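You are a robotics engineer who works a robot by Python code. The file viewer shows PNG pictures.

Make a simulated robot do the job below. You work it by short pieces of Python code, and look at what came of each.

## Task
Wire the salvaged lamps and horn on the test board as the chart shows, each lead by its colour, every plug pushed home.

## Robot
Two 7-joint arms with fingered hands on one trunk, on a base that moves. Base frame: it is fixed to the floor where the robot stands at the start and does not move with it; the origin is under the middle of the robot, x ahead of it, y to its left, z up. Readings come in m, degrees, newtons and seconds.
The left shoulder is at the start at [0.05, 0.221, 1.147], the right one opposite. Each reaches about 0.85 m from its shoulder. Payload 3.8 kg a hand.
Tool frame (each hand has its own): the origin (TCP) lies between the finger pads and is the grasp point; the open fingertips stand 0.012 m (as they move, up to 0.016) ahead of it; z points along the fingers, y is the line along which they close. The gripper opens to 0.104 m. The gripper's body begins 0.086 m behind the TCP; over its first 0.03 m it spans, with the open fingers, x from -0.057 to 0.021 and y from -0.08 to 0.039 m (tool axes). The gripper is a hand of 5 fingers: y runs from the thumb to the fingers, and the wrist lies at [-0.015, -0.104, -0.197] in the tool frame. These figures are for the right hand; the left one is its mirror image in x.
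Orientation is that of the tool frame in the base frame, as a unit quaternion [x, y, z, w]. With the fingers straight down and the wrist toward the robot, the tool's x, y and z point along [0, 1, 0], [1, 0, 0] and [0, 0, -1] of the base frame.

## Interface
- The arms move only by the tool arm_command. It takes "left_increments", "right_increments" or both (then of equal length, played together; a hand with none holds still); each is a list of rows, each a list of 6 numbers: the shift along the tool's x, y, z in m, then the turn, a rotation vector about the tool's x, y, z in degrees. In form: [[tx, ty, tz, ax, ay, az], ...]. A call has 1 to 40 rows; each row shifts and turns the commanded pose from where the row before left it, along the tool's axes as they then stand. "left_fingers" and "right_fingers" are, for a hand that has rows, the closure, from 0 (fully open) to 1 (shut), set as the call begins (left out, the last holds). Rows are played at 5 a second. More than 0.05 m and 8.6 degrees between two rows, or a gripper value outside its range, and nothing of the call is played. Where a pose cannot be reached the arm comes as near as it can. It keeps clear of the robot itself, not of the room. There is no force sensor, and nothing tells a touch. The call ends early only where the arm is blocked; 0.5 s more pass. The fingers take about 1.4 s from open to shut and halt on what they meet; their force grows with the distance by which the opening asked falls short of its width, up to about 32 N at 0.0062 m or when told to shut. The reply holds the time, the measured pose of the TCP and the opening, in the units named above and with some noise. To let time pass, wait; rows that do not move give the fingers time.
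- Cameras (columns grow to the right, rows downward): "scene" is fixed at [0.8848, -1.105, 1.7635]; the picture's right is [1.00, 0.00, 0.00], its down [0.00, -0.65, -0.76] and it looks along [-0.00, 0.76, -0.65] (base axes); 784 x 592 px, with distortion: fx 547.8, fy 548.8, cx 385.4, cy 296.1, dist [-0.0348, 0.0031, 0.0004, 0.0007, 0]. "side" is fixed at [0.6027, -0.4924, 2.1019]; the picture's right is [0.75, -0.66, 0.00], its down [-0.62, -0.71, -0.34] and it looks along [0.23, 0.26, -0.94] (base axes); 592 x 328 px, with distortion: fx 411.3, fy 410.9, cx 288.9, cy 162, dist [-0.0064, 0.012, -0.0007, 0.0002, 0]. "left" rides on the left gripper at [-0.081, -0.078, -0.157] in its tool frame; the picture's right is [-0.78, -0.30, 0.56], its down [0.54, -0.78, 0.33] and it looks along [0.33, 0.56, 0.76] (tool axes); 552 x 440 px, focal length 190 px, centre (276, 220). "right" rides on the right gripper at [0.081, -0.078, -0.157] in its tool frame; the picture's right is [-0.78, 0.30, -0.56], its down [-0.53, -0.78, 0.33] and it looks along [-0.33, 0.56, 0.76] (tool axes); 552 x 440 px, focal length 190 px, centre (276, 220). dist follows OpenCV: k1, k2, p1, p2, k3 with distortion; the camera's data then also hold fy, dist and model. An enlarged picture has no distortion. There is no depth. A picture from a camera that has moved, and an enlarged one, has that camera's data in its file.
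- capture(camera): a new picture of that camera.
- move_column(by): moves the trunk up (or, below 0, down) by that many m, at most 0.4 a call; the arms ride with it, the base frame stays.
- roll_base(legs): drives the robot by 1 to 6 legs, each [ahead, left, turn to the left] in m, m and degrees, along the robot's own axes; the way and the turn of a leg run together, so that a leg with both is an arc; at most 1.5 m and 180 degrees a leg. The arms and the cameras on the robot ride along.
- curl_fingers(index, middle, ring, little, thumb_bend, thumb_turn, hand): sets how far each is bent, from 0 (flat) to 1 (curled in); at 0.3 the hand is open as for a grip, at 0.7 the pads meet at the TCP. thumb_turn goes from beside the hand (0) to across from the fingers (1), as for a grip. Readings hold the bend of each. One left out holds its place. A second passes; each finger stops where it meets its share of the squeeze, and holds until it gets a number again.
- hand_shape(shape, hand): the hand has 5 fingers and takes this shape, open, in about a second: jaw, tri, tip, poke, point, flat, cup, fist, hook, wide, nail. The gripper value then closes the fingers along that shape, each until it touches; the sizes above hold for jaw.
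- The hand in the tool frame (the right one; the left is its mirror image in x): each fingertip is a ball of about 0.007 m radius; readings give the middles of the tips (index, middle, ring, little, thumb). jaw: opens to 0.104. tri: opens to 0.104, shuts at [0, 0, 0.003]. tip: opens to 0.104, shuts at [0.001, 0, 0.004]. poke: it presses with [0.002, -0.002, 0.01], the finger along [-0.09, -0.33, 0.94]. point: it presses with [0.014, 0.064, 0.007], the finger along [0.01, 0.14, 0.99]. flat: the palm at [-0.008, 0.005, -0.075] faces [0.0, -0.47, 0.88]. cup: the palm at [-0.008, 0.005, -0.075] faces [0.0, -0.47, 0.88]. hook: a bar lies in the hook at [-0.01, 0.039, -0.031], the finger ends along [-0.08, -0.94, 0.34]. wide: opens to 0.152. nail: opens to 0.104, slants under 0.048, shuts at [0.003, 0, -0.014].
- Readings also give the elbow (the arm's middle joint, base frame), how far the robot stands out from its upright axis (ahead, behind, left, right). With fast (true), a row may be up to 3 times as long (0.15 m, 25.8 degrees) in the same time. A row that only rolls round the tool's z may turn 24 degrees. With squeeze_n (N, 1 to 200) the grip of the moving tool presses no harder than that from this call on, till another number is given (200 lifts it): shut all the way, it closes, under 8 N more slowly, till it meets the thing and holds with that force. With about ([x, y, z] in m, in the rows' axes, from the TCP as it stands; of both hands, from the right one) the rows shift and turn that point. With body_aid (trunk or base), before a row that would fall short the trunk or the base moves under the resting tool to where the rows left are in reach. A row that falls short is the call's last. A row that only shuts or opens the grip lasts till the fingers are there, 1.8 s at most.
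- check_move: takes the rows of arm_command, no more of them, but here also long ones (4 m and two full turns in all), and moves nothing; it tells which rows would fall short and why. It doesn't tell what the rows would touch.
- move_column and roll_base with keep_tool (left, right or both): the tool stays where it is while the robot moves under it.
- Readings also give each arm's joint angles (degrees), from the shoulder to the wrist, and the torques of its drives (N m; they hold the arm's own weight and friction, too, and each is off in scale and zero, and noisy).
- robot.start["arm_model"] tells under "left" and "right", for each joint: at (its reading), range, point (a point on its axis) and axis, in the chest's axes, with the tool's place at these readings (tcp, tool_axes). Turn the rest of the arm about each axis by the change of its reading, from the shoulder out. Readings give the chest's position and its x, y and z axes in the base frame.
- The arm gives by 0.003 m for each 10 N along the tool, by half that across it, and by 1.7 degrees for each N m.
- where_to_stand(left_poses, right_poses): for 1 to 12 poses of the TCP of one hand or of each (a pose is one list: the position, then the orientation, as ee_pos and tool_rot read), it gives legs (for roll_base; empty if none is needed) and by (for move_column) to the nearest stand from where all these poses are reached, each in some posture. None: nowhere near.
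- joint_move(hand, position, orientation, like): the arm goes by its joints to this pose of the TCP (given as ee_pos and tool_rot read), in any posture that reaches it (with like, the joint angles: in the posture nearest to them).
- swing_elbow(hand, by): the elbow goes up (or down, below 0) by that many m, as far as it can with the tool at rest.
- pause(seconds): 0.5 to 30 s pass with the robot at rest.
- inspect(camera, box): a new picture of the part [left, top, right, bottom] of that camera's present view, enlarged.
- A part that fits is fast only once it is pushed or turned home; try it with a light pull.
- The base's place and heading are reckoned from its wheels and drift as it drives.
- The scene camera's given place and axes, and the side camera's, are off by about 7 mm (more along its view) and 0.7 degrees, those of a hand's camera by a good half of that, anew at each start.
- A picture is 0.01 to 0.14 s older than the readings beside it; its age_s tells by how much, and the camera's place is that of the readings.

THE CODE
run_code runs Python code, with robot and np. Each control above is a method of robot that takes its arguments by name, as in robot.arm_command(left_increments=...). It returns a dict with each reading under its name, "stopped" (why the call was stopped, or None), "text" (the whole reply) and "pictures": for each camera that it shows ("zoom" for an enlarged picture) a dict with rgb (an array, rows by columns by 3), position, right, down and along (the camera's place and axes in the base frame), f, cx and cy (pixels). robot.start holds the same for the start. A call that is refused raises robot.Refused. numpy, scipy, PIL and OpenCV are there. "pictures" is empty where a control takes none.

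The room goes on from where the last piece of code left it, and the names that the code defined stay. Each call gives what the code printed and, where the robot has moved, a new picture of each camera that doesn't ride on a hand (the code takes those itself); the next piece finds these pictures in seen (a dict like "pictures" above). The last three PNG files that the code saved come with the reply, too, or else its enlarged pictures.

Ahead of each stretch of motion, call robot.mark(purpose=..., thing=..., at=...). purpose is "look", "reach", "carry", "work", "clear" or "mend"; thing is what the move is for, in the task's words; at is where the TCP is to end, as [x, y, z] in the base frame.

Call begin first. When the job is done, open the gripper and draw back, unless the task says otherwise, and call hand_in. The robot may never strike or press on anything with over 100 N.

Request:
begin()

```text
The code runs in /workdir/runs/start0.
clock: 0.0
left_ee_pos: [0.4697, 0.25, 1.0513]
left_tool_rot: [0.706, 0.708, -0.001, 0.001]
left_opening: 0.1037
left_shape: jaw
left_bend: [0.3, 0.3, 0.3, 0.3, 0.3, 0.97]
left_fingertips: [[-0.0056, 0.0578, 0.003], [0.0112, 0.0586, 0.0037], [0.0279, 0.0601, -0.0009], [0.0427, 0.0571, -0.0187], [0.0002, -0.06, 0.0019]]
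left_joint angles: [54.2, 57.6, -20.4, 126.6, 58.6, -101.7, 41.9]
left_joint torques: [13.71, 4.73, 5.92, 2.84, -0.63, 0.66, -0.16]
left_elbow: [0.1885, 0.4603, 1.0511]
right_ee_pos: [0.4504, -0.2108, 1.1062]
right_tool_rot: [0.707, 0.707, 0.0, 0.0]
right_opening: 0.1038
right_shape: jaw
right_bend: [0.3, 0.3, 0.3, 0.3, 0.3, 0.97]
right_fingertips: [[0.0063, 0.0586, 0.0029], [-0.0106, 0.0588, 0.0038], [-0.0277, 0.0591, -0.0006], [-0.0432, 0.057, -0.019], [-0.0003, -0.0585, 0.0018]]
right_joint angles: [77.2, 57.7, -36.2, 126.4, -112.0, 105.9, -128.2]
right_joint torques: [10.89, 2.07, 6.15, -0.23, -0.62, -0.47, 0.06]
right_elbow: [0.2163, -0.4582, 1.1071]
trunk travel left (down, up): [-0.225, 0.231]
robot x, y, heading: [-0.0032, -0.0036, -0.1]
stands out: [0.545, 0.316, 0.542, 0.537]
chest position: [0.0108, -0.0002, 1.1527]
chest axes: [[0.99, 0.0, -0.1411], [0.0, 1.0, 0.0], [0.1411, 0.0, 0.99]]
at 0 s; pictures: scene, side
```

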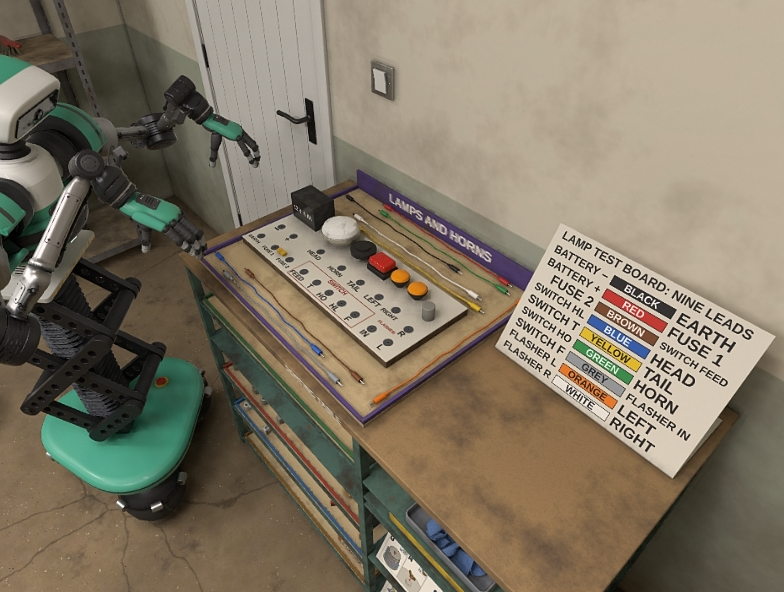

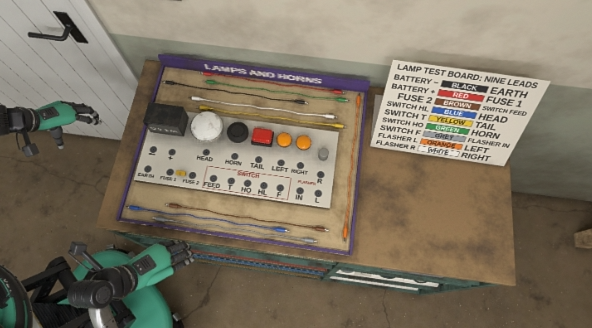

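```python
import cv2, json
from PIL import Image
print(robot.start.keys())
print({k:(v if k!='rgb' else v.shape) for k,v in robot.start['pictures']['scene'].items()})
print({k:(v if k!='rgb' else v.shape) for k,v in robot.start['pictures']['side'].items()})
print(robot.start['arm_model'])
def save(p,name): Image.fromarray(p['rgb']).save(name)
r=robot.inspect(camera='scene',box=[490,210,784,490]); z=r['pictures']['zoom']; save(z,'a.png'); print({k:(v if k!='rgb' else v.shape) for k,v in z.items()})
r=robot.inspect(camera='scene',box=[190,160,540,430]); z=r['pictures']['zoom']; save(z,'b.png'); print({k:(v if k!='rgb' else v.shape) for k,v in z.items()})
r=robot.inspect(camera='side',box=[105,45,385,265]); z=r['pictures']['zoom']; save(z,'c.png'); print({k:(v if k!='rgb' else v.shape) for k,v in z.items()})
```

```text
dict_keys(['stopped', 'text', 'clock', 'left_ee_pos', 'left_tool_rot', 'left_opening', 'left_shape', 'left_bend', 'left_fingertips', 'left_joint angles', 'left_joint torques', 'left_elbow', 'right_ee_pos', 'right_tool_rot', 'right_opening', 'right_shape', 'right_bend', 'right_fingertips', 'right_joint angles', 'right_joint torques', 'right_elbow', 'trunk travel left (down, up)', 'robot x, y, heading', 'stands out', 'chest position', 'chest axes', 'pictures', 'arm_model'])
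{'position': array([ 0.8848, -1.105 ,  1.7635]), 'right': array([1.e+00, 2.e-04, 0.e+00]), 'down': array([ 1.000e-04, -6.544e-01, -7.561e-01]), 'along': array([-1.000e-04,  7.561e-01, -6.544e-01]), 'f': 547.8, 'cx': 385.4, 'cy': 296.1, 'fy': 548.8, 'dist': array([-0.0348,  0.0031,  0.0004,  0.0007,  0.    ]), 'model': 'radial', 'age_s': 0.017, 'rgb': (592, 784, 3)}
{'position': array([ 0.6027, -0.4924,  2.1019]), 'right': array([ 0.7516, -0.6596,  0.    ]), 'down': array([-0.6192, -0.7055, -0.3447]), 'along': array([ 0.2273,  0.259 , -0.9387]), 'f': 411.3, 'cx': 288.9, 'cy': 162.0, 'fy': 410.9, 'dist': array([-0.0064,  0.012 , -0.0007,  0.0002,  0.    ]), 'model': 'radial', 'age_s': 0.019, 'rgb': (328, 592, 3)}
{'left': {'at': [54.19, 57.56, -20.41, 126.64, 58.63, -101.66, 41.94], 'range': [[-66.0, 170.0], [-23.0, 147.0], [-147.0, 147.0], [2.0, 144.0], [-164.0, 164.0], [-115.0, 115.0], [-172.0, 172.0]], 'point': [[0.0397, 0.1521, 0.0002], [0.0397, 0.2211, 0.0002], [0.0778, 0.295, -0.0273], [0.19, 0.462, -0.074], [0.2533, 0.4101, -0.0019], [0.3362, 0.2643, 0.1451], [0.3751, 0.2643, 0.1062]], 'axis': [[0.0, -1.0, 0.0], [0.585, 0.0, 0.8111], [-0.4351, -0.844, 0.3138], [0.4375, -0.5027, -0.7456], [-0.3718, 0.6538, -0.659], [-0.4713, -0.7446, -0.4727], [-0.7081, -0.0001, 0.7061]], 'slides': [False, False, False, False, False, False, False], 'tcp': [0.4673, 0.2493, -0.0355], 'tool_axes': [[-0.0009, 1.0, -0.0007], [0.9901, 0.0009, 0.1405], [0.1405, -0.0006, -0.9901]]}, 'right': {'at': [77.25, 57.7, -36.25, 126.39, -112.02, 105.85, -128.22], 'range': [[-66.0, 170.0], [-23.0, 147.0], [-147.0, 147.0], [2.0, 144.0], [-164.0, 164.0], [-115.0, 115.0], [-172.0, 172.0]], 'point': [[0.0397, -0.1521, 0.0002], [0.0397, -0.2211, 0.0002], [0.0854, -0.2952, -0.0101], [0.2116, -0.4586, -0.0142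], [0.2594, -0.3939, 0.0594], [0.3099, -0.2253, 0.1964], [0.3489, -0.2253, 0.1576]], 'axis': [[0.0, -1.0, 0.0], [-0.2206, 0.0, -0.9754], [0.5212, -0.8452, -0.1179], [-0.5345, -0.431, 0.7271], [0.2264, 0.7558, 0.6144], [-0.5545, 0.6186, -0.5566], [0.7085, 0.0001, -0.7057]], 'slides': [False, False, False, False, False, False, False], 'tcp': [0.4412, -0.2103, 0.0159], 'tool_axes': [[-0.0001, 1.0, 0.0], [0.99, 0.0001, 0.1411], [0.1411, 0.0, -0.99]]}}
{'position': array([ 0.8848, -1.105 ,  1.7635]), 'right': array([1.e+00, 2.e-04, 0.e+00]), 'down': array([ 1.000e-04, -6.544e-01, -7.561e-01]), 'along': array([-1.000e-04,  7.561e-01, -6.544e-01]), 'f': 1135.7, 'cx': -71.4, 'cy': 181.7, 'age_s': 0.017, 'rgb': (591, 784, 3)}
{'position': array([ 0.8848, -1.105 ,  1.7635]), 'right': array([1.e+00, 2.e-04, 0.e+00]), 'down': array([ 1.000e-04, -6.544e-01, -7.561e-01]), 'along': array([-1.000e-04,  7.561e-01, -6.544e-01]), 'f': 1193.4, 'cx': 437.3, 'cy': 298.1, 'age_s': 0.017, 'rgb': (591, 784, 3)}
{'position': array([ 0.6027, -0.4924,  2.1019]), 'right': array([ 0.7516, -0.6596,  0.    ]), 'down': array([-0.6192, -0.7055, -0.3447]), 'along': array([ 0.2273,  0.259 , -0.9387]), 'f': 612.2, 'cx': 361.4, 'cy': 174.3, 'age_s': 0.019, 'rgb': (328, 592, 3)}
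at 0 s; pictures: a.png, b.png, c.png
```

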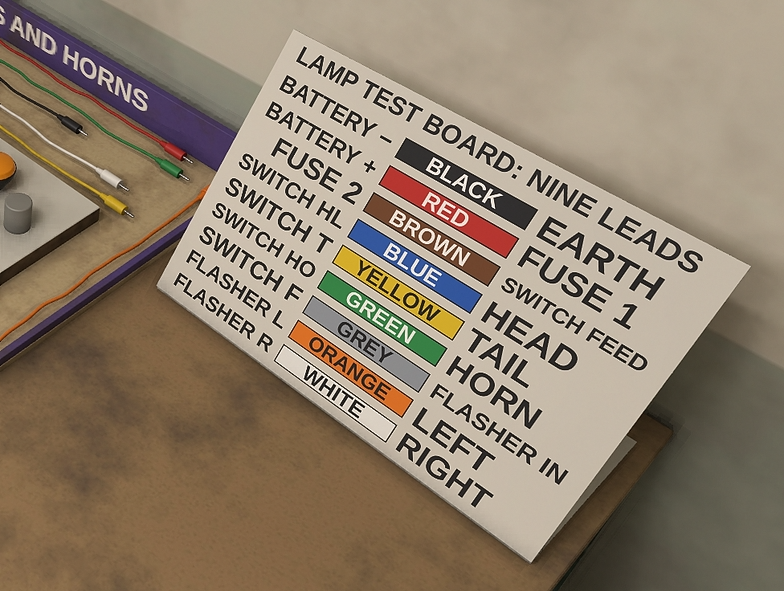

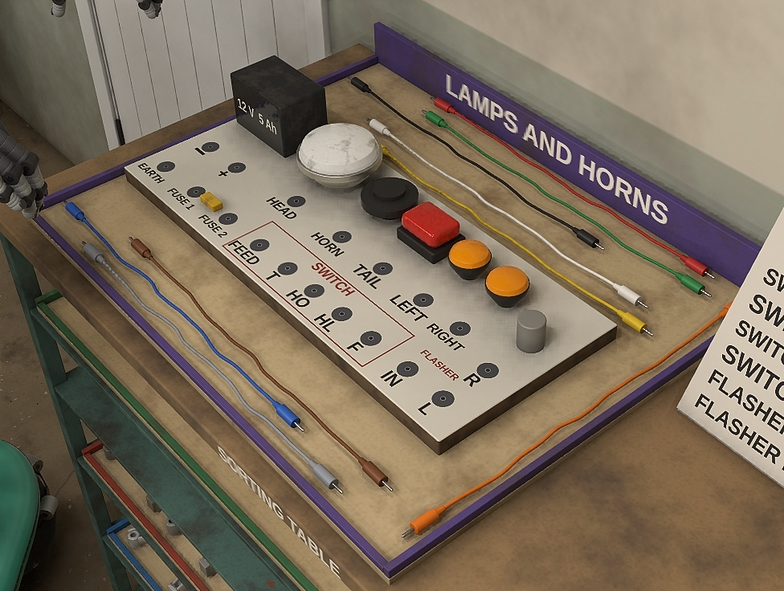

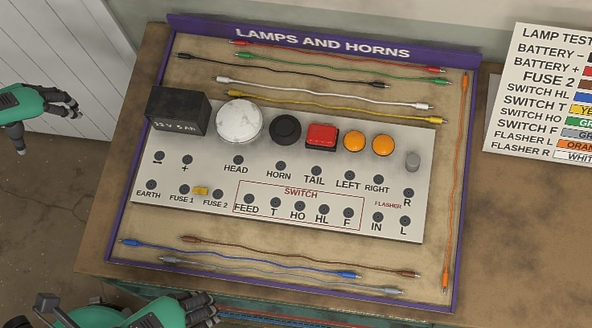

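```python
Z={}
def zoom(cam,box,name=None):
    r=robot.inspect(camera=cam,box=list(box)); z=r['pictures']['zoom']
    if name: save(z,name+'.png'); Z[name]=z
    return z
z=zoom('scene',[235,205,365,303],'s1')
z=zoom('scene',[295,270,425,368],'s2')
z=zoom('scene',[285,330,415,428],'s3')
```

```text
at 0 s; pictures: s1.png, s2.png, s3.png
```

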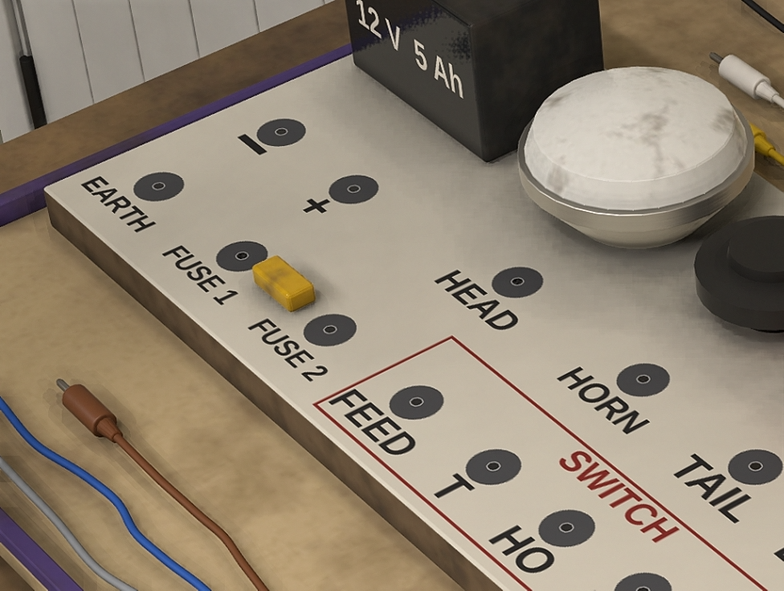

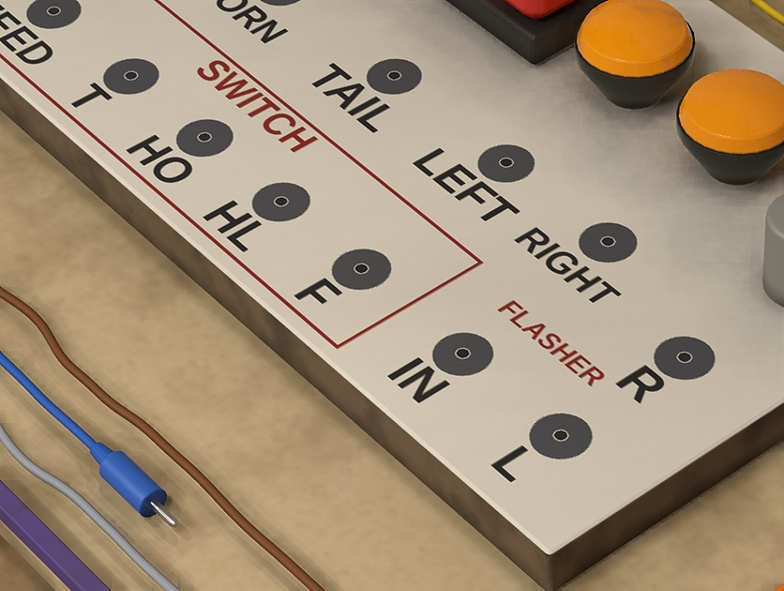

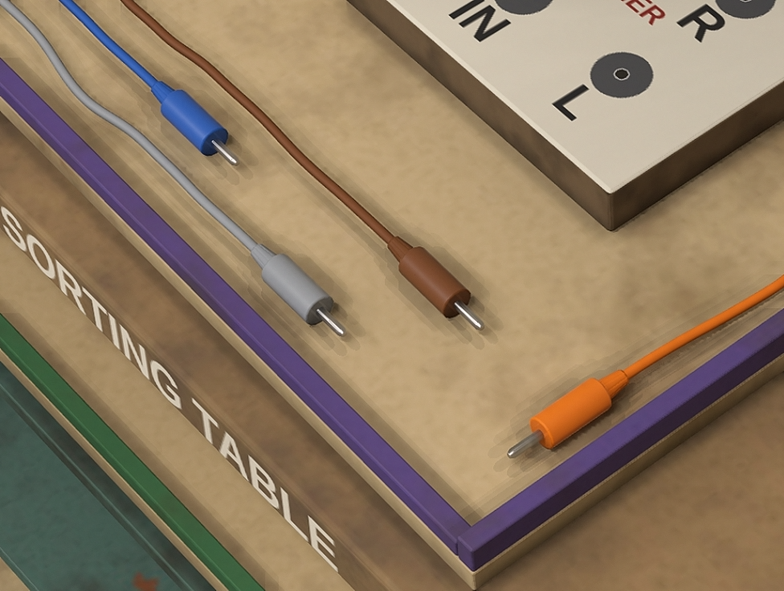

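```python
z=zoom('side',[130,135,240,196],'d1')
z=zoom('side',[225,150,335,211],'d2')
z=zoom('side',[250,200,360,261],'d3')
```

```text
at 0 s; pictures: d1.png, d2.png, d3.png
```

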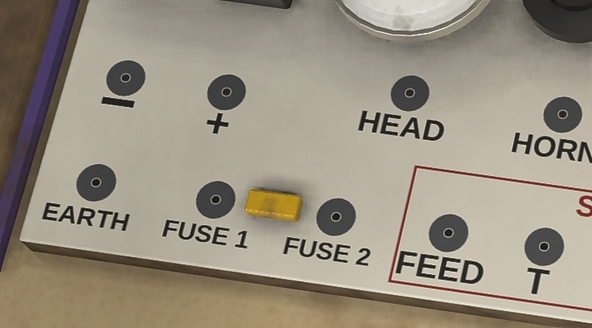

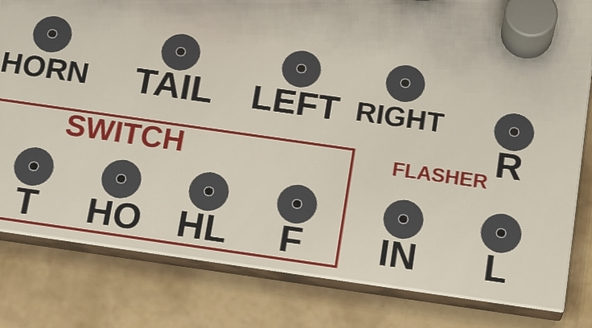

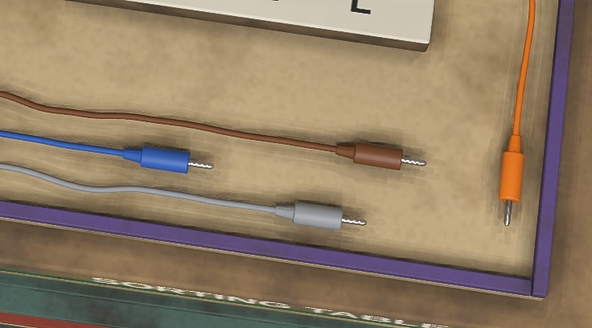

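```python
def ray(p,u,v):
    d=np.array(p['right'])*(u-p['cx'])/p['f']+np.array(p['down'])*(v-p['cy'])/p.get('fy',p['f'])+np.array(p['along'])
    return np.array(p['position'],float), d/np.linalg.norm(d)
def tri(rays):
    A=np.zeros((3,3));b=np.zeros(3)
    for o,d in rays:
        M=np.eye(3)-np.outer(d,d);A+=M;b+=M@o
    x=np.linalg.solve(A,b)
    return x,[np.linalg.norm((np.eye(3)-np.outer(d,d))@(x-o)) for o,d in rays]
def proj(p,X):
    d=np.array(X)-p['position']; z=d@p['along']
    return np.array([p['cx']+p['f']*(d@p['right'])/z,p['cy']+p.get('fy',p['f'])*(d@p['down'])/z])
def onz(p,u,v,z):
    o,d=ray(p,u,v); return o+d*(z-o[2])/d[2]
sock_px={
'BAT-':[('s1',281,131.5),('d1',125.5,77.5)],
'BAT+':[('s1',353.5,189),('d1',226.5,92)],
'EARTH':[('s1',158.5,186),('d1',96,182.5)],
'FUSE1':[('s1',242,256),('d1',215.5,199.5)],
'FUSE2':[('s1',330,329.5),('d1',336,216.5)],
'HEAD':[('s1',517,282),('d1',409.5,93)],
'FEED':[('s1',416.5,402),('d1',448.5,233)],
'T':[('s1',493.5,466.5),('d1',544,246.5)],
'HORN':[('s1',643,379.5),('d1',563,114.5)],
'HO':[('s2',204.5,137),('d2',121,179)],
'HL':[('s2',281,201.5),('d2',208.5,191)],
'F':[('s2',361,268.5),('d2',297,204)],
'TAIL':[('s2',394,75.5),('d2',180.5,51.5)],
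'LEFT':[('s2',506,162.5),('d2',301,68.5)],
'RIGHT':[('s2',607.5,241.5),('d2',405,83)],
'R':[('s2',684,357),('d2',514,132)],
'IN':[('s2',463,353.5),('d2',403,219)],
'L':[('s2',560.5,435.5),('d2',501,233)]}
for k,v in sock_px.items():
    x,e=tri([ray(Z[n],u,w) for n,u,w in v]); print(k,x.round(4),np.round(e,4))
print('corner',tri([ray(Z['s2'],551,553),ray(Z['d2'],564,311)]))
print('corner low',tri([ray(Z['s3'],610,230),ray(Z['d3'],426,51)]))
print('brown tip',tri([ray(Z['s3'],481,327),ray(Z['d3'],426,163)]))
print('brown base',tri([ray(Z['s3'],457,303),ray(Z['d3'],402,159)]))
print('grey tip',tri([ray(Z['s3'],343,333),ray(Z['d3'],366,223)]))
print('orange tip',tri([ray(Z['s3'],509,455),ray(Z['d3'],507,225)]))
z=zoom('scene',[400,245,530,343],'s4')
z=zoom('scene',[320,175,450,273],'s5')
z=zoom('scene',[195,225,325,323],'s6')
```

```text
BAT- [0.6022 0.1327 0.9391] [0.0018 0.0018]
BAT+ [0.6403 0.0878 0.9388] [0.002 0.002]
EARTH [0.5537 0.0923 0.9374] [0.002 0.002]
FUSE1 [0.5982 0.0403 0.9369] [0.0022 0.0022]
FUSE2 [ 0.6428 -0.0121  0.9371] [0.0023 0.0023]
HEAD [0.718  0.019  0.9387] [0.0022 0.0022]
FEED [ 0.6841 -0.061   0.9372] [0.0025 0.0025]
T [ 0.7191 -0.102   0.9371] [0.0026 0.0026]
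HORN [ 0.7754 -0.0487  0.9392] [0.0023 0.0023]
HO [ 0.7508 -0.1396  0.9372] [0.0028 0.0028]
HL [ 0.7826 -0.1767  0.937 ] [0.0027 0.0027]
F [ 0.8143 -0.2146  0.9376] [0.0028 0.0028]
TAIL [ 0.823  -0.1043  0.9389] [0.0025 0.0025]
LEFT [ 0.8674 -0.1567  0.939 ] [0.0026 0.0026]
RIGHT [ 0.9054 -0.2016  0.9393] [0.0026 0.0026]
R [ 0.9317 -0.2631  0.9395] [0.0027 0.0027]
IN [ 0.8526 -0.2593  0.9375] [0.0029 0.0029]
L [ 0.8874 -0.3007  0.938 ] [0.0029 0.0029]
corner (array([ 0.88375781, -0.35496207,  0.93724355]), [np.float64(0.0031210559004784745), np.float64(0.0031210559004784064)])
corner low (array([ 0.88327696, -0.35510561,  0.91814051]), [np.float64(0.003004983522344021), np.float64(0.0030049835223442956)])
brown tip (array([ 0.84058441, -0.40020609,  0.92115467]), [np.float64(0.0031961006718656693), np.float64(0.0031961006718655973)])
brown base (array([ 0.83233157, -0.39012217,  0.92134922]), [np.float64(0.0032067840728349983), np.float64(0.0032067840728349684)])
grey tip (array([ 0.79495717, -0.40232484,  0.92051503]), [np.float64(0.0034905493102759945), np.float64(0.003490549310275769)])
orange tip (array([ 0.85063921, -0.45270368,  0.92118856]), [np.float64(0.0035582447003278095), np.float64(0.0035582447003277033)])
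at 0 s; pictures: s4.png, s5.png, s6.png
```

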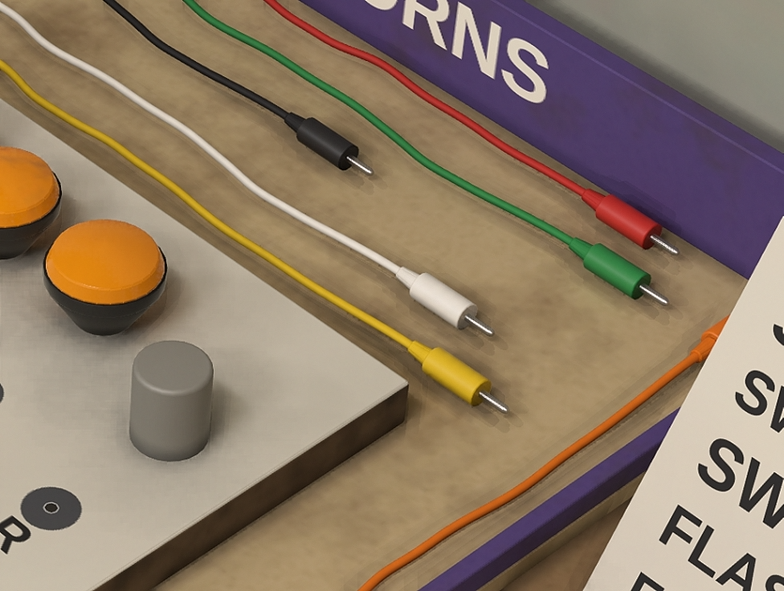

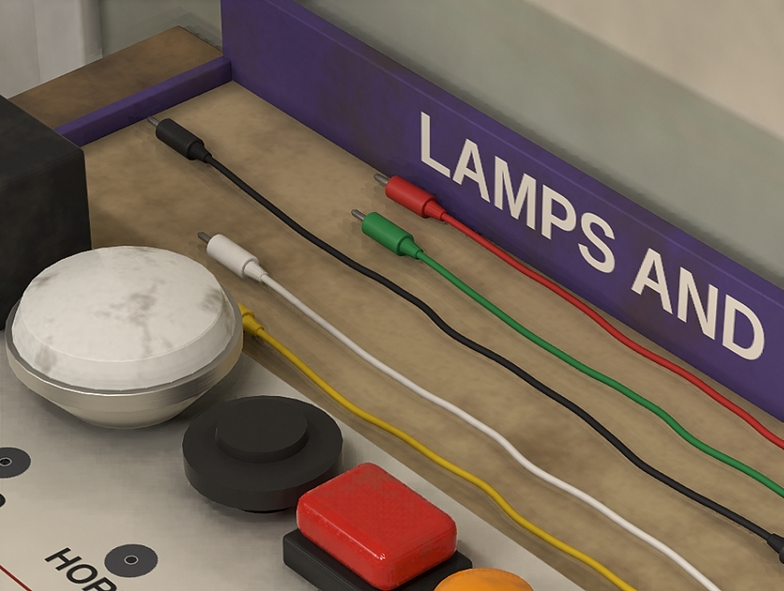

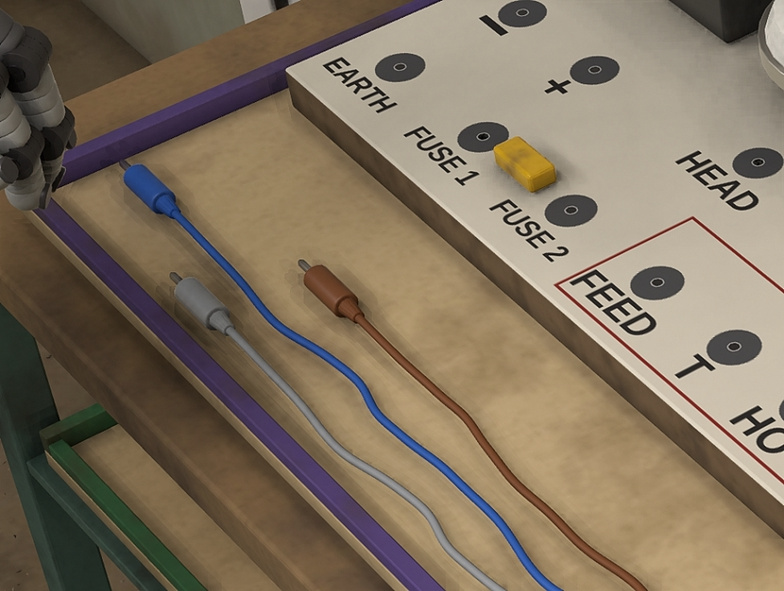

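```python
z=zoom('side',[275,80,385,141],'d4')
z=zoom('side',[145,60,255,121],'d5')
z=zoom('side',[110,180,220,241],'d6')
```

```text
at 0 s; pictures: d4.png, d5.png, d6.png
```

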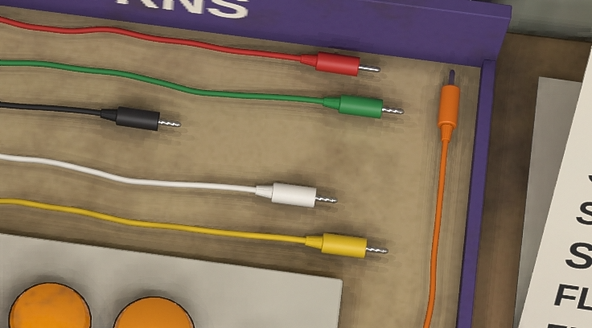

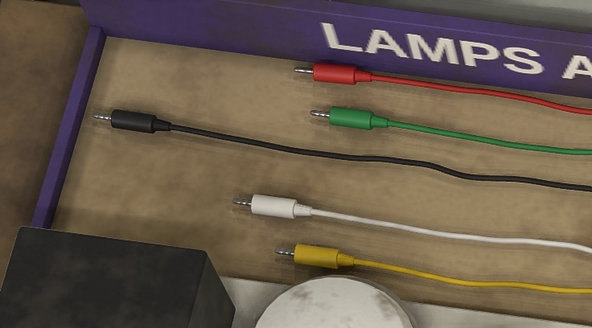

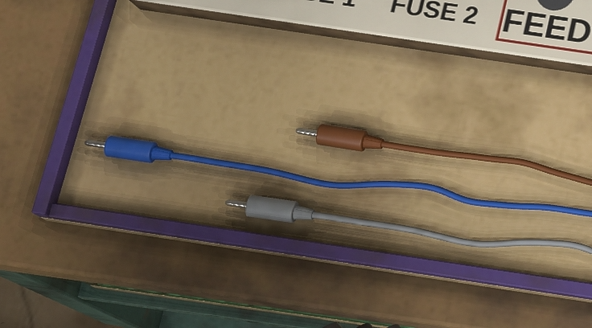

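```python
r=robot.capture(camera='left'); L0=r['pictures']['left']; save(L0,'l0.png'); print({k:(v if k!='rgb' else v.shape) for k,v in L0.items()})
r=robot.capture(camera='right'); R0=r['pictures']['right']; save(R0,'r0.png'); print({k:(v if k!='rgb' else v.shape) for k,v in R0.items()})
print(r['text'])
z=zoom('scene',[70,60,290,280],'s7')
```

```text
{'position': array([0.3907, 0.1676, 1.2089]), 'right': array([-0.2948, -0.7767, -0.5566]), 'down': array([-0.7777,  0.5335, -0.3326]), 'along': array([ 0.5553,  0.3347, -0.7614]), 'f': 190.1, 'cx': 276.0, 'cy': 220.0, 'age_s': 0.039, 'rgb': (440, 552, 3)}
{'position': array([ 0.372 , -0.1275,  1.2626]), 'right': array([ 0.2969, -0.7755,  0.5572]), 'down': array([-0.776 , -0.536 , -0.3325]), 'along': array([ 0.5565, -0.3336, -0.761 ]), 'f': 190.1, 'cx': 276.0, 'cy': 220.0, 'age_s': 0.045, 'rgb': (440, 552, 3)}
taken
at 0 s; pictures: l0.png, r0.png, s7.png
```

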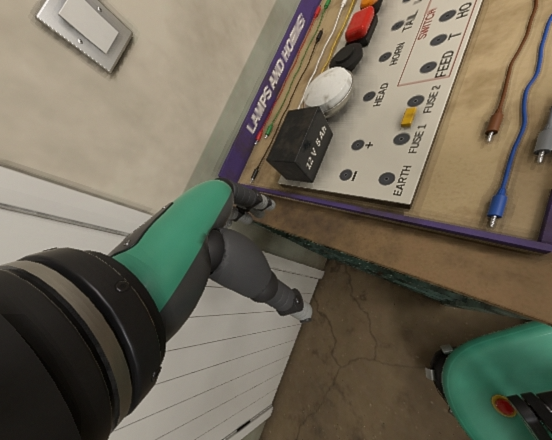

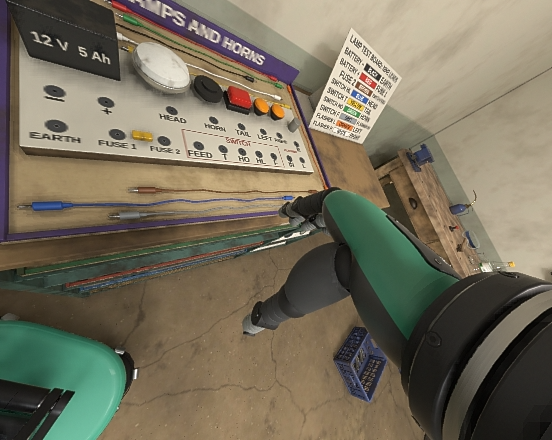

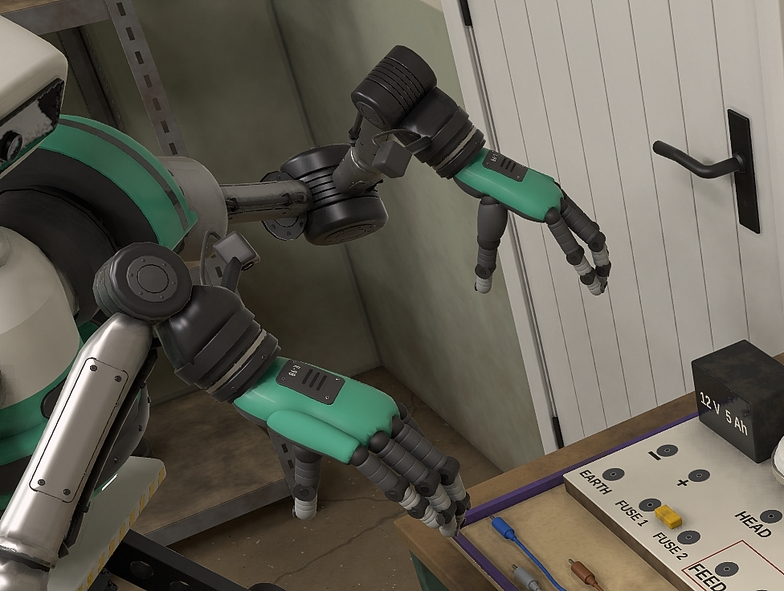

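```python
z=zoom('left',[325,60,455,210],'l1')
z=zoom('right',[20,70,200,190],'r1')
z=zoom('right',[180,100,320,200],'r2')
for k in ['l1','r1','r2']: print(Z[k]['f'],Z[k]['cx'],Z[k]['cy'],Z[k]['position'],Z[k]['along'])
```

```text
557.8 -58.4 469.3 [0.3907 0.1676 1.2089] [ 0.5553  0.3347 -0.7614]
583.1 785.1 496.0 [ 0.372  -0.1275  1.2626] [ 0.5565 -0.3336 -0.761 ]
749.7 378.5 496.0 [ 0.372  -0.1275  1.2626] [ 0.5565 -0.3336 -0.761 ]
at 0 s; pictures: l1.png, r1.png, r2.png
```

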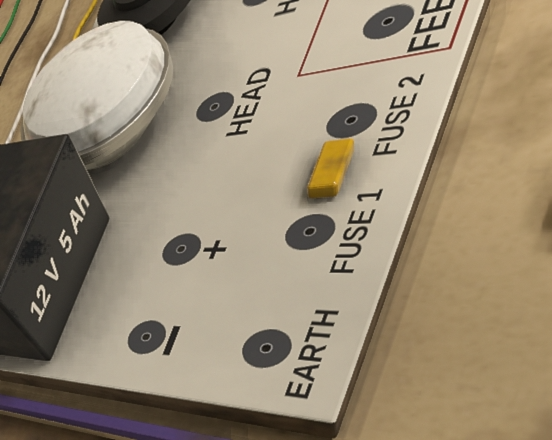

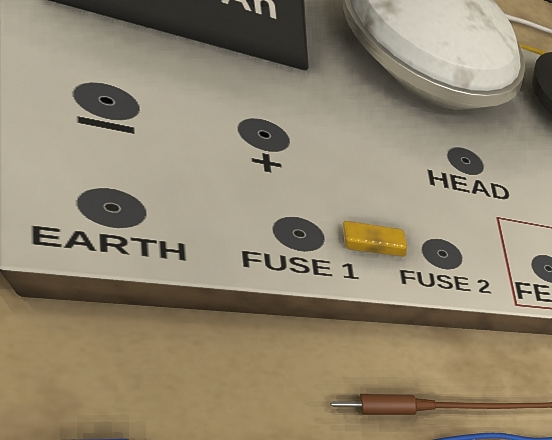

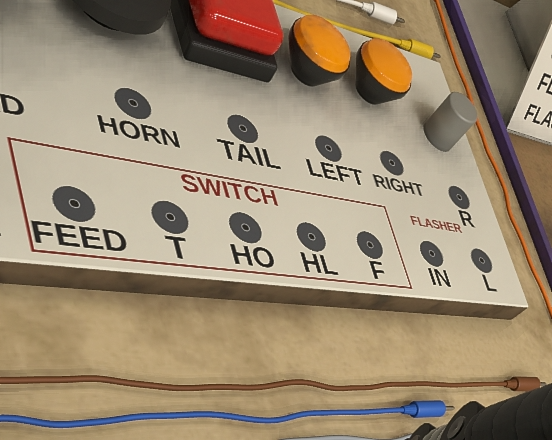

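```python
z=zoom('scene',[20,320,380,592],'s8')
z=zoom('scene',[170,100,300,198],'s9')
z=zoom('scene',[110,190,240,288],'s10')
```

```text
at 0 s; pictures: s8.png, s9.png, s10.png
```

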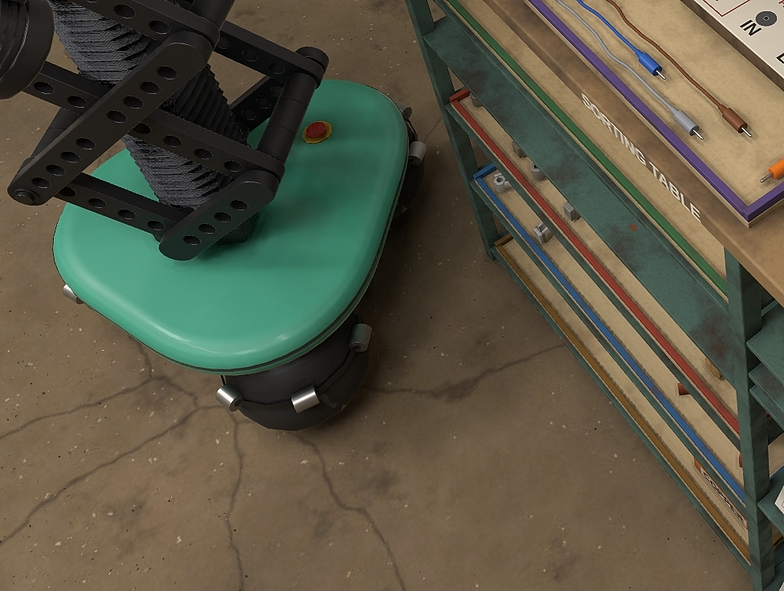

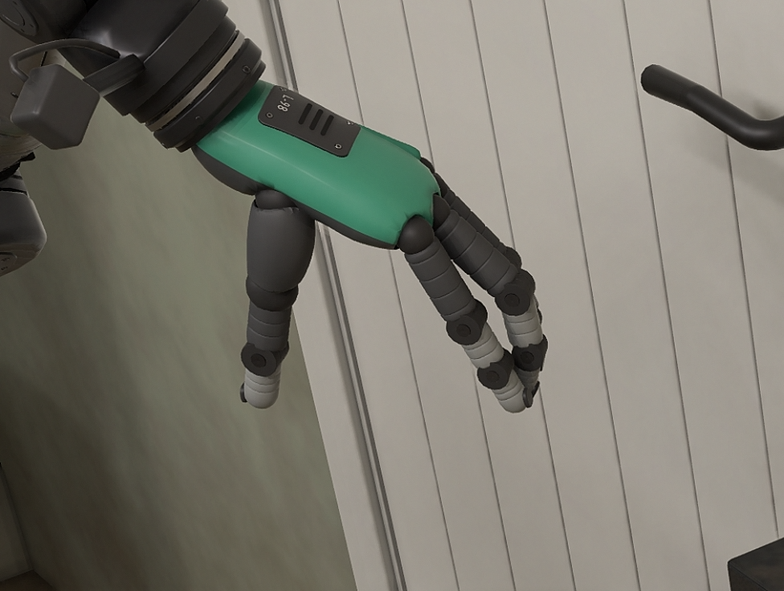

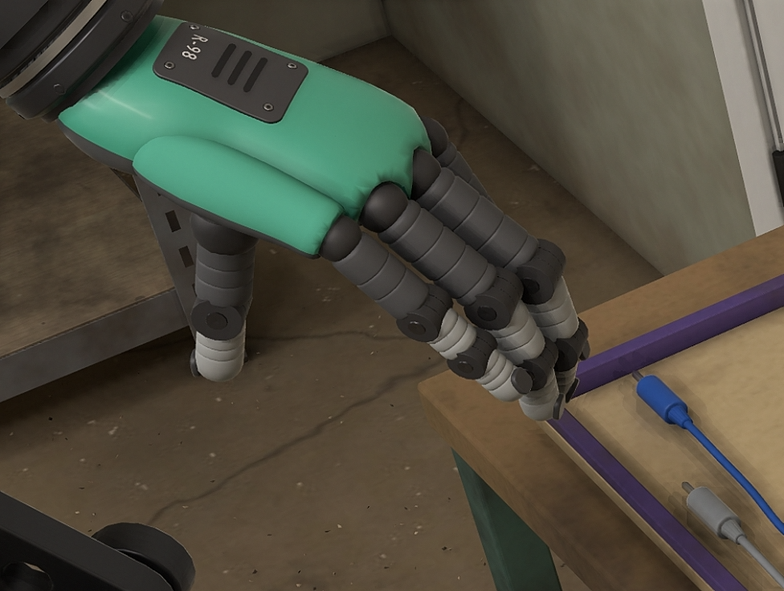

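```python
from scipy.spatial.transform import Rotation as Rot
from scipy.optimize import least_squares
np.set_printoptions(suppress=True,precision=4,linewidth=150)
for k,v in {'BAT-':[('l1',146,337),('r1',106,100.5)],'BAT+':[('l1',181,249),('r1',263.5,134.5)],'EARTH':[('l1',266,348),('r1',111.5,207)],
 'FUSE1':[('l1',310,231.5),('r1',298,233.5)],'FUSE2':[('l1',351,120),('r1',441.5,253.5)],'HEAD':[('l1',214.5,107),('r1',465,160.5)],
 'FEED':[('l1',388,21),('r2',74,203)],'T':[('r2',170,216.5)],'HO':[('r2',245.5,226.5)],'HL':[('r2',311,236)],'F':[('r2',370.5,245)],
 'IN':[('r2',431.5,253.5)],'L':[('r2',481.5,260)],'HORN':[('r2',133,103)],'TAIL':[('r2',242.5,128)],'LEFT':[('r2',328,148)],'RIGHT':[('r2',391.5,162.5)],'R':[('r2',459,197)]}.items():
    sock_px[k]=sock_px[k][:2]+v
def refine_disc(p,u,v,rad):
    g=cv2.cvtColor(p['rgb'],cv2.COLOR_RGB2GRAY).astype(np.float32)
    # ring of bright pixels round the hole: centroid
    u0,v0=u,v
    for it in range(3):
        yy,xx=np.mgrid[0:g.shape[0],0:g.shape[1]]
        m=(xx-u0)**2+(yy-v0)**2<rad**2
        base=np.median(g[m]); w=np.clip(base-g-4,0,None)*m
        u0=(w*xx).sum()/w.sum(); v0=(w*yy).sum()/w.sum()
    return u0,v0
def ell_disc(p,u,v,R=45):
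    g=cv2.cvtColor(p['rgb'],cv2.COLOR_RGB2GRAY).astype(np.float32)
    from scipy.ndimage import map_coordinates
    pts=[]
    for a in np.linspace(0,2*np.pi,72,endpoint=False):
        rr=np.arange(0,R,0.25); val=map_coordinates(g,[v+rr*np.sin(a),u+rr*np.cos(a)],order=1,mode='nearest')
        i0=int(R*0.22/0.25); lo=np.median(val[i0:i0+8]); 
        idx=np.where(val[i0:]>lo+25)[0]
        if len(idx)==0: continue
        j=i0+idx[0]; hi=val[min(j+10,len(val)-1)]; th=(lo+hi)/2
        idx=np.where(val[i0:]>th)[0]
        if len(idx)==0: continue
        j=i0+idx[0]; f=(th-val[j-1])/(val[j]-val[j-1]+1e-6); r_=rr[j-1]+0.25*f
        pts.append([u+r_*np.cos(a),v+r_*np.sin(a)])
    pts=np.array(pts,np.float32)
    for it in range(4):
        e=cv2.fitEllipse(pts); (cx,cy),(a,b),an=e; c,s=np.cos(np.radians(an)),np.sin(np.radians(an))
        q=pts-[cx,cy]; d=np.hypot((q[:,0]*c+q[:,1]*s)/(a/2),(-q[:,0]*s+q[:,1]*c)/(b/2))-1
        pts=pts[np.abs(d)<max(0.02,2*np.std(d))]
    return cx,cy,a,b
obs=[]
for k,v in sock_px.items():
    for n,u,w in v:
        e=ell_disc(Z[n],u,w,45 if n[0] in 's' else (40 if n in('r1',) else 36))
        print(k,n,np.round([e[0]-u,e[1]-w,e[2],e[3]],1),end=' | ')
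        ok=abs(e[0]-u)<1.5 and abs(e[1]-w)<1.5 and n[0] in 'sd'
        obs.append((k,n,e[0] if ok else u,e[1] if ok else w))
    print()
```

```text
BAT- s1 [-0.2  0.6 27.2 49.3] | BAT- d1 [-0.1  0.2 34.6 39.8] | BAT- l1 [ 0.4 -0.2 30.4 40.7] | BAT- r1 [-0.2  0.4 33.3 68.5] | 
BAT+ s1 [-0.3  0.  28.5 50. ] | BAT+ d1 [-0.5 -0.1 34.7 39.4] | BAT+ l1 [ 0.2  0.  27.7 41.7] | BAT+ r1 [-0.3  0.1 29.1 54.4] | 
EARTH s1 [-0.2  0.2 28.5 51.1] | EARTH d1 [-0.2 -0.2 35.8 40.9] | EARTH l1 [ 0.4  0.1 37.1 50.6] | EARTH r1 [-0.5  0.6 37.8 70.3] | 
FUSE1 s1 [-0.6 -0.1 29.8 52.2] | FUSE1 d1 [-0.3 -0.1 36.1 40.5] | FUSE1 l1 [-0.2  0.  32.9 52.1] | FUSE1 r1 [ 0.1  0.1 32.2 53.3] | 
FUSE2 s1 [-0.4  0.2 31.7 53.5] | FUSE2 d1 [-0.4  0.1 36.6 40.3] | FUSE2 l1 [ 0.3  0.2 29.6 54. ] | FUSE2 r1 [ 0.   0.1 27.6 42.7] | 
HEAD s1 [-0.  -0.1 30.7 51.7] | HEAD d1 [ 0.1 -0.1 35.1 38.9] | HEAD l1 [ 0.2 -0.5 22.9 42.2] | HEAD r1 [-0.   0.2 22.7 39.7] | 
FEED s1 [-0.4  0.1 33.5 54.7] | FEED d1 [-0.4 -0.3 37.1 40.1] | FEED l1 [-0.   0.4 26.9 55.4] | FEED r2 [-0.7  0.5 30.8 46.4] | 
T s1 [-0.5  0.1 35.3 55.8] | T d1 [-0.2 -0.1 37.5 40. ] | T r2 [-0.6  0.4 27.3 41.1] | 
HORN s1 [-0.3  0.1 33.1 53.4] | HORN d1 [-0.7 -0.2 35.7 38.8] | HORN r2 [-0.6  0.1 24.3 41.5] | 
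HO s2 [-0.3  0.6 37.1 57.2] | HO d2 [-0.1 -0.5 37.9 39.9] | HO r2 [-0.7  0.8 24.3 37.5] | 
HL s2 [-0.3  0.1 38.8 58.4] | HL d2 [-0.2  0.1 38.2 39.8] | HL r2 [-0.3  0.5 21.8 34.7] | 
F s2 [ 0.1  0.4 40.7 59.5] | F d2 [-0.4 -0.3 38.5 39.7] | F r2 [-1.3 -0.3 19.6 32.1] | 
TAIL s2 [-0.3  0.6 35.6 55.2] | TAIL d2 [-0.1  0.2 36.1 38.7] | TAIL r2 [-0.3  0.4 20.9 36. ] | 
LEFT s2 [-0.3  0.6 37.8 56.9] | LEFT d2 [-0.   0.1 36.4 38.8] | LEFT r2 [-0.1  0.1 18.3 32.3] | 
RIGHT s2 [-0.1  0.6 39.9 58.4] | RIGHT d2 [-0.   0.1 36.6 38.9] | RIGHT r2 [-0.2  0.2 16.6 29.4] | 
R s2 [-0.   0.6 43.3 61.2] | R d2 [-0.3 -0.2 37.2 39.8] | R r2 [-0.4 -0.  15.2 27.3] | 
IN s2 [-0.6  0.3 43.  61.2] | IN d2 [-0.1 -0.1 38.7 39.8] | IN r2 [-0.4 -0.3 17.4 29.7] | 
L s2 [-0.2  0.3 45.8 63. ] | L d2 [-0.4 -0.2 38.8 40.5] | L r2 [-0.5  0.3 16.1 27.8] |
at 0 s; pictures: none, as the robot has not moved
```

```python
obs=[]
for k,v in sock_px.items():
    for n,u,w in v:
        e=ell_disc(Z[n],u,w,45 if n[0] in 's' else (40 if n in('r1',) else 36))
        if n[0] in 'sd': obs.append((k,n,e[0]+.5,e[1]+.5))
        else: obs.append((k,n,(e[0]+.5+u+.2)/2,(e[1]+.5+w+.5)/2))
camof={'s':'scene','d':'side','l':'left','r':'right'}
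def corr(p,c):
    # c: 3 shifts in camera axes, 3 rotations in camera axes
    M=np.array([p['right'],p['down'],p['along']],float).T
    U,_,Vt=np.linalg.svd(M); M=U@Vt
    M2=M@Rot.from_rotvec(c[3:6]).as_matrix()
    q=dict(p); q['position']=np.array(p['position'])+M@c[:3]; q['right'],q['down'],q['along']=M2.T
    return q
st=robot.start
def tipw(r,h,i): return np.array(r[h+'_ee_pos'])+Rot.from_quat(r[h+'_tool_rot']).apply(r[h+'_fingertips'][i])
anch=[(tipw(st,'left',4),'s9',261,393),(tipw(st,'left',0),'s9',515,398),(tipw(st,'right',4),'s10',219,360),(tipw(st,'right',3),'s10',505,383)]
for X,n,u,v in anch: print(proj(Z[n],X),u,v)
names=list(sock_px)
def unpack(x):
    C={c:x[6*i:6*i+6] for i,c in enumerate(['scene','side','left','right'])}
    zb=x[24]; S={k:np.r_[x[25+2*i:27+2*i],zb] for i,k in enumerate(names)}
    return C,S
def res(x):
    C,S=unpack(x); r=[]
    P={n:corr(Z[n],C[camof[n[0]]]) for n in set([o[1] for o in obs]+[a[1] for a in anch])}
    for k,n,u,v in obs: r+=list((proj(P[n],S[k])-[u,v])/0.4)
    for X,n,u,v in anch: r+=list((proj(P[n],X)-[u,v])/3)
    for c in C:
        s=1 if c in('scene','side') else 0.55
        r+=list(C[c][:3]/(np.array([.004,.004,.007])*s))+list(C[c][3:]/(np.radians(0.45)*s))
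    return np.array(r)
x0=np.zeros(25+36); x0[24]=0.938
for i,k in enumerate(names): x0[25+2*i:27+2*i]=tri([ray(Z[n],u,w) for n,u,w in sock_px[k][:2]])[0][:2]
sol=least_squares(res,x0,x_scale=0.001); C,S=unpack(sol.x)
print('rms',np.sqrt(np.mean(sol.fun[:2*len(obs)]**2))*.4, sol.fun[2*len(obs):].round(1))
for c in C: print(c,C[c][:3]*1000,np.degrees(C[c][3:]))
cov=np.linalg.inv(sol.jac.T@sol.jac); print('sd',np.sqrt(np.diag(cov))[24:29])
front=['EARTH','FUSE1','FUSE2','FEED','T','HO','HL','F','IN','L']
Pf=np.array([S[k][:2] for k in front]); d=np.linalg.svd(Pf-Pf.mean(0))[2][0]; d*=np.sign(d[0])
U_=np.r_[d,0]; V_=np.array([-d[1],d[0],0]); print(U_,V_,np.degrees(np.arctan2(V_[1],V_[0])))
O_=np.r_[S['EARTH'][:2],0]
def toB(X): X=np.array(X)-O_; return np.array([X@U_,X@V_,X[2]])
def toW(b): return O_+U_*b[0]+V_*b[1]+np.array([0,0,b[2]])
for k in names: print(k,S[k],toB(S[k]))
print('robot',toB([0,0,0]))
```

```text
[257.7875 418.078 ] 261 393
[512.3542 425.9549] 515 398
[205.507  382.6337] 219 360
[495.1423 409.3213] 505 383
rms 0.08274726902567975 [ 0.3 -0.6  0.3 -0.3 -0.4 -0.1  0.4  0.4  0.3 -0.3 -0.7 -1.5 -0.4  0.9 -0.1  0.   0.6 -0.1 -0.4 -0.5 -0.3  1.2 -0.1 -0.3 -0.1  1.5  1.3 -1.2  0.9
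  0.7  0.9  0.8]
scene [ 1.1501 -1.0303 -5.212 ] [-0.6682 -0.1822  0.4193]
side [-0.5799  0.0339  4.5103] [-0.033  -0.1749 -0.2142]
left [-0.7015  2.7062 -0.2659] [-0.0839 -0.0327  0.3798]
right [ 2.8312 -2.6522  3.4378] [0.1722 0.2162 0.1969]
sd [0.0013 0.0009 0.0017 0.0009 0.0016]
[ 0.6494 -0.7604  0.    ] [0.7604 0.6494 0.    ] 40.49999724962383
BAT- [0.5962 0.1447 0.9146] [-0.      0.0646  0.9146]
BAT+ [0.635  0.0993 0.9146] [0.0597 0.0646 0.9146]
EARTH [0.5471 0.1027 0.9146] [0.     0.     0.9146]
FUSE1 [0.5923 0.0498 0.9146] [ 0.0696 -0.      0.9146]
FUSE2 [ 0.6376 -0.0032  0.9146] [0.1393 0.     0.9146]
HEAD [0.7144 0.0294 0.9146] [0.1644 0.0795 0.9146]
FEED [ 0.6798 -0.0526  0.9146] [0.2042 0.     0.9146]
T [ 0.7154 -0.0943  0.9146] [0.2591 0.     0.9146]
HORN [ 0.7726 -0.0389  0.9146] [0.2541 0.0795 0.9146]
HO [ 0.7478 -0.1323  0.9146] [0.3091 0.     0.9146]
HL [ 0.78   -0.17    0.9146] [0.3587 0.     0.9146]
F [ 0.8125 -0.2081  0.9146] [ 0.4087 -0.0001  0.9146]
TAIL [ 0.8212 -0.0957  0.9146] [0.3289 0.0795 0.9146]
LEFT [ 0.8665 -0.1487  0.9146] [0.3986 0.0795 0.9146]
RIGHT [ 0.9053 -0.1942  0.9146] [0.4584 0.0795 0.9146]
R [ 0.9322 -0.2563  0.9146] [0.5231 0.0597 0.9146]
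IN [ 0.8513 -0.2535  0.9146] [ 0.4684 -0.      0.9146]
L [ 0.8869 -0.2951  0.9146] [0.5231 0.     0.9146]
robot [-0.2772 -0.4827  0.    ]
at 0 s; pictures: none, as the robot has not moved
```

```python
def PZ(n): return corr(Z[n],C[camof[n[0]]])
def T2(*a):
    x,e=tri([ray(PZ(n),u,v) for n,u,v in a]); return toB(x),round(max(e)*1000,1)
def OZ(n,u,v,z): return toB(onz(PZ(n),u,v,z))
print('board top corner FR',T2(('s2',551,553),('d2',564,311)))
print('board low corner FR',T2(('s3',610,230),('d3',426,51)))
print('board top corner FL',T2(('s1',45,187),('d1',21,240)))
print('board top corner BR',T2(('s4',408,383),('d4',343,280)))
print('brown tip',T2(('s3',481,327),('d3',426,163)))
print('brown base',T2(('s3',457,303),('d3',402,159)))
print('grey tip',T2(('s3',343,333),('d3',366,223)))
print('blue tip',T2(('s3',237,163),('d3',213,166)))
print('orange tip',T2(('s3',509,455),('d3',507,225)))
print('yellow tip',T2(('s4',508,411),('d4',387,251)))
print('white tip',T2(('s4',493,334),('d4',336,200)))
print('black tip',T2(('s4',372,173),('d4',180,124)))
print('green tip',T2(('s4',667,303),('d4',402,111)))
print('red tip',T2(('s4',677,252),('d4',380,70)))
print('L black',T2(('s5',149,119),('d5',94,116)))
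print('L red',T2(('s5',375,176),('d5',295,70)))
print('L green',T2(('s5',352,211),('d5',311,113)))
print('L white',T2(('s5',198,234),('d5',233,201)))
print('L blue',T2(('s6',120,161),('d6',85,144)))
print('L brown',T2(('s6',299,261),('d6',296,131)))
print('L grey',T2(('s6',171,274),('d6',227,203)))
print('tray FR outer top',T2(('s3',474,558),('d3',546,293)))
print('tray FR outer bottom',OZ('s3',474,588,0.885))
print('tray BL inner bottom',T2(('s5',232,80),('d5',106,37)))
z=zoom('side',[138,92,248,153],'d7')
z=zoom('side',[235,115,345,176],'d8')
z=zoom('scene',[275,160,405,258],'s11')
```

```text
board top corner FR (array([ 0.5627, -0.0386,  0.9146]), np.float64(0.0))
board low corner FR (array([ 0.5624, -0.0391,  0.8948]), np.float64(0.2))
board top corner FL (array([-0.0326, -0.0393,  0.9154]), np.float64(0.3))
board top corner BR (array([0.5624, 0.2079, 0.9144]), np.float64(0.4))
brown tip (array([ 0.5693, -0.1022,  0.8991]), np.float64(0.2))
brown base (array([ 0.5561, -0.102 ,  0.8994]), np.float64(0.2))
grey tip (array([ 0.541 , -0.1392,  0.8994]), np.float64(0.0))
blue tip (array([ 0.4547, -0.1207,  0.8986]), np.float64(0.0))
orange tip (array([ 0.6164, -0.129 ,  0.8992]), np.float64(0.0))
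yellow tip (array([0.5875, 0.2384, 0.8985]), np.float64(0.0))
white tip (array([0.5538, 0.2677, 0.898 ]), np.float64(0.1))
black tip (array([0.454 , 0.3043, 0.8989]), np.float64(0.2))
green tip (array([0.5871, 0.3333, 0.8985]), np.float64(0.2))
red tip (array([0.5708, 0.3586, 0.9003]), np.float64(0.2))
L black (array([-0.04  ,  0.3128,  0.8991]), np.float64(0.0))
L red (array([0.0769, 0.3629, 0.9   ]), np.float64(0.1))
L green (array([0.0936, 0.334 , 0.9001]), np.float64(0.1))
L white (array([0.0596, 0.2666, 0.8994]), np.float64(0.3))
L blue (array([-0.0402, -0.1214,  0.8994]), np.float64(0.3))
L brown (array([ 0.0741, -0.0969,  0.8989]), np.float64(0.1))
L grey (array([ 0.0467, -0.1425,  0.8994]), np.float64(0.0))
tray FR outer top (array([ 0.6405, -0.1624,  0.8996]), np.float64(0.5))
tray FR outer bottom [ 0.6408 -0.1639  0.885 ]
tray BL inner bottom (array([-0.0492,  0.3729,  0.8939]), np.float64(0.2))
at 0 s; pictures: d7.png, d8.png, s11.png
```

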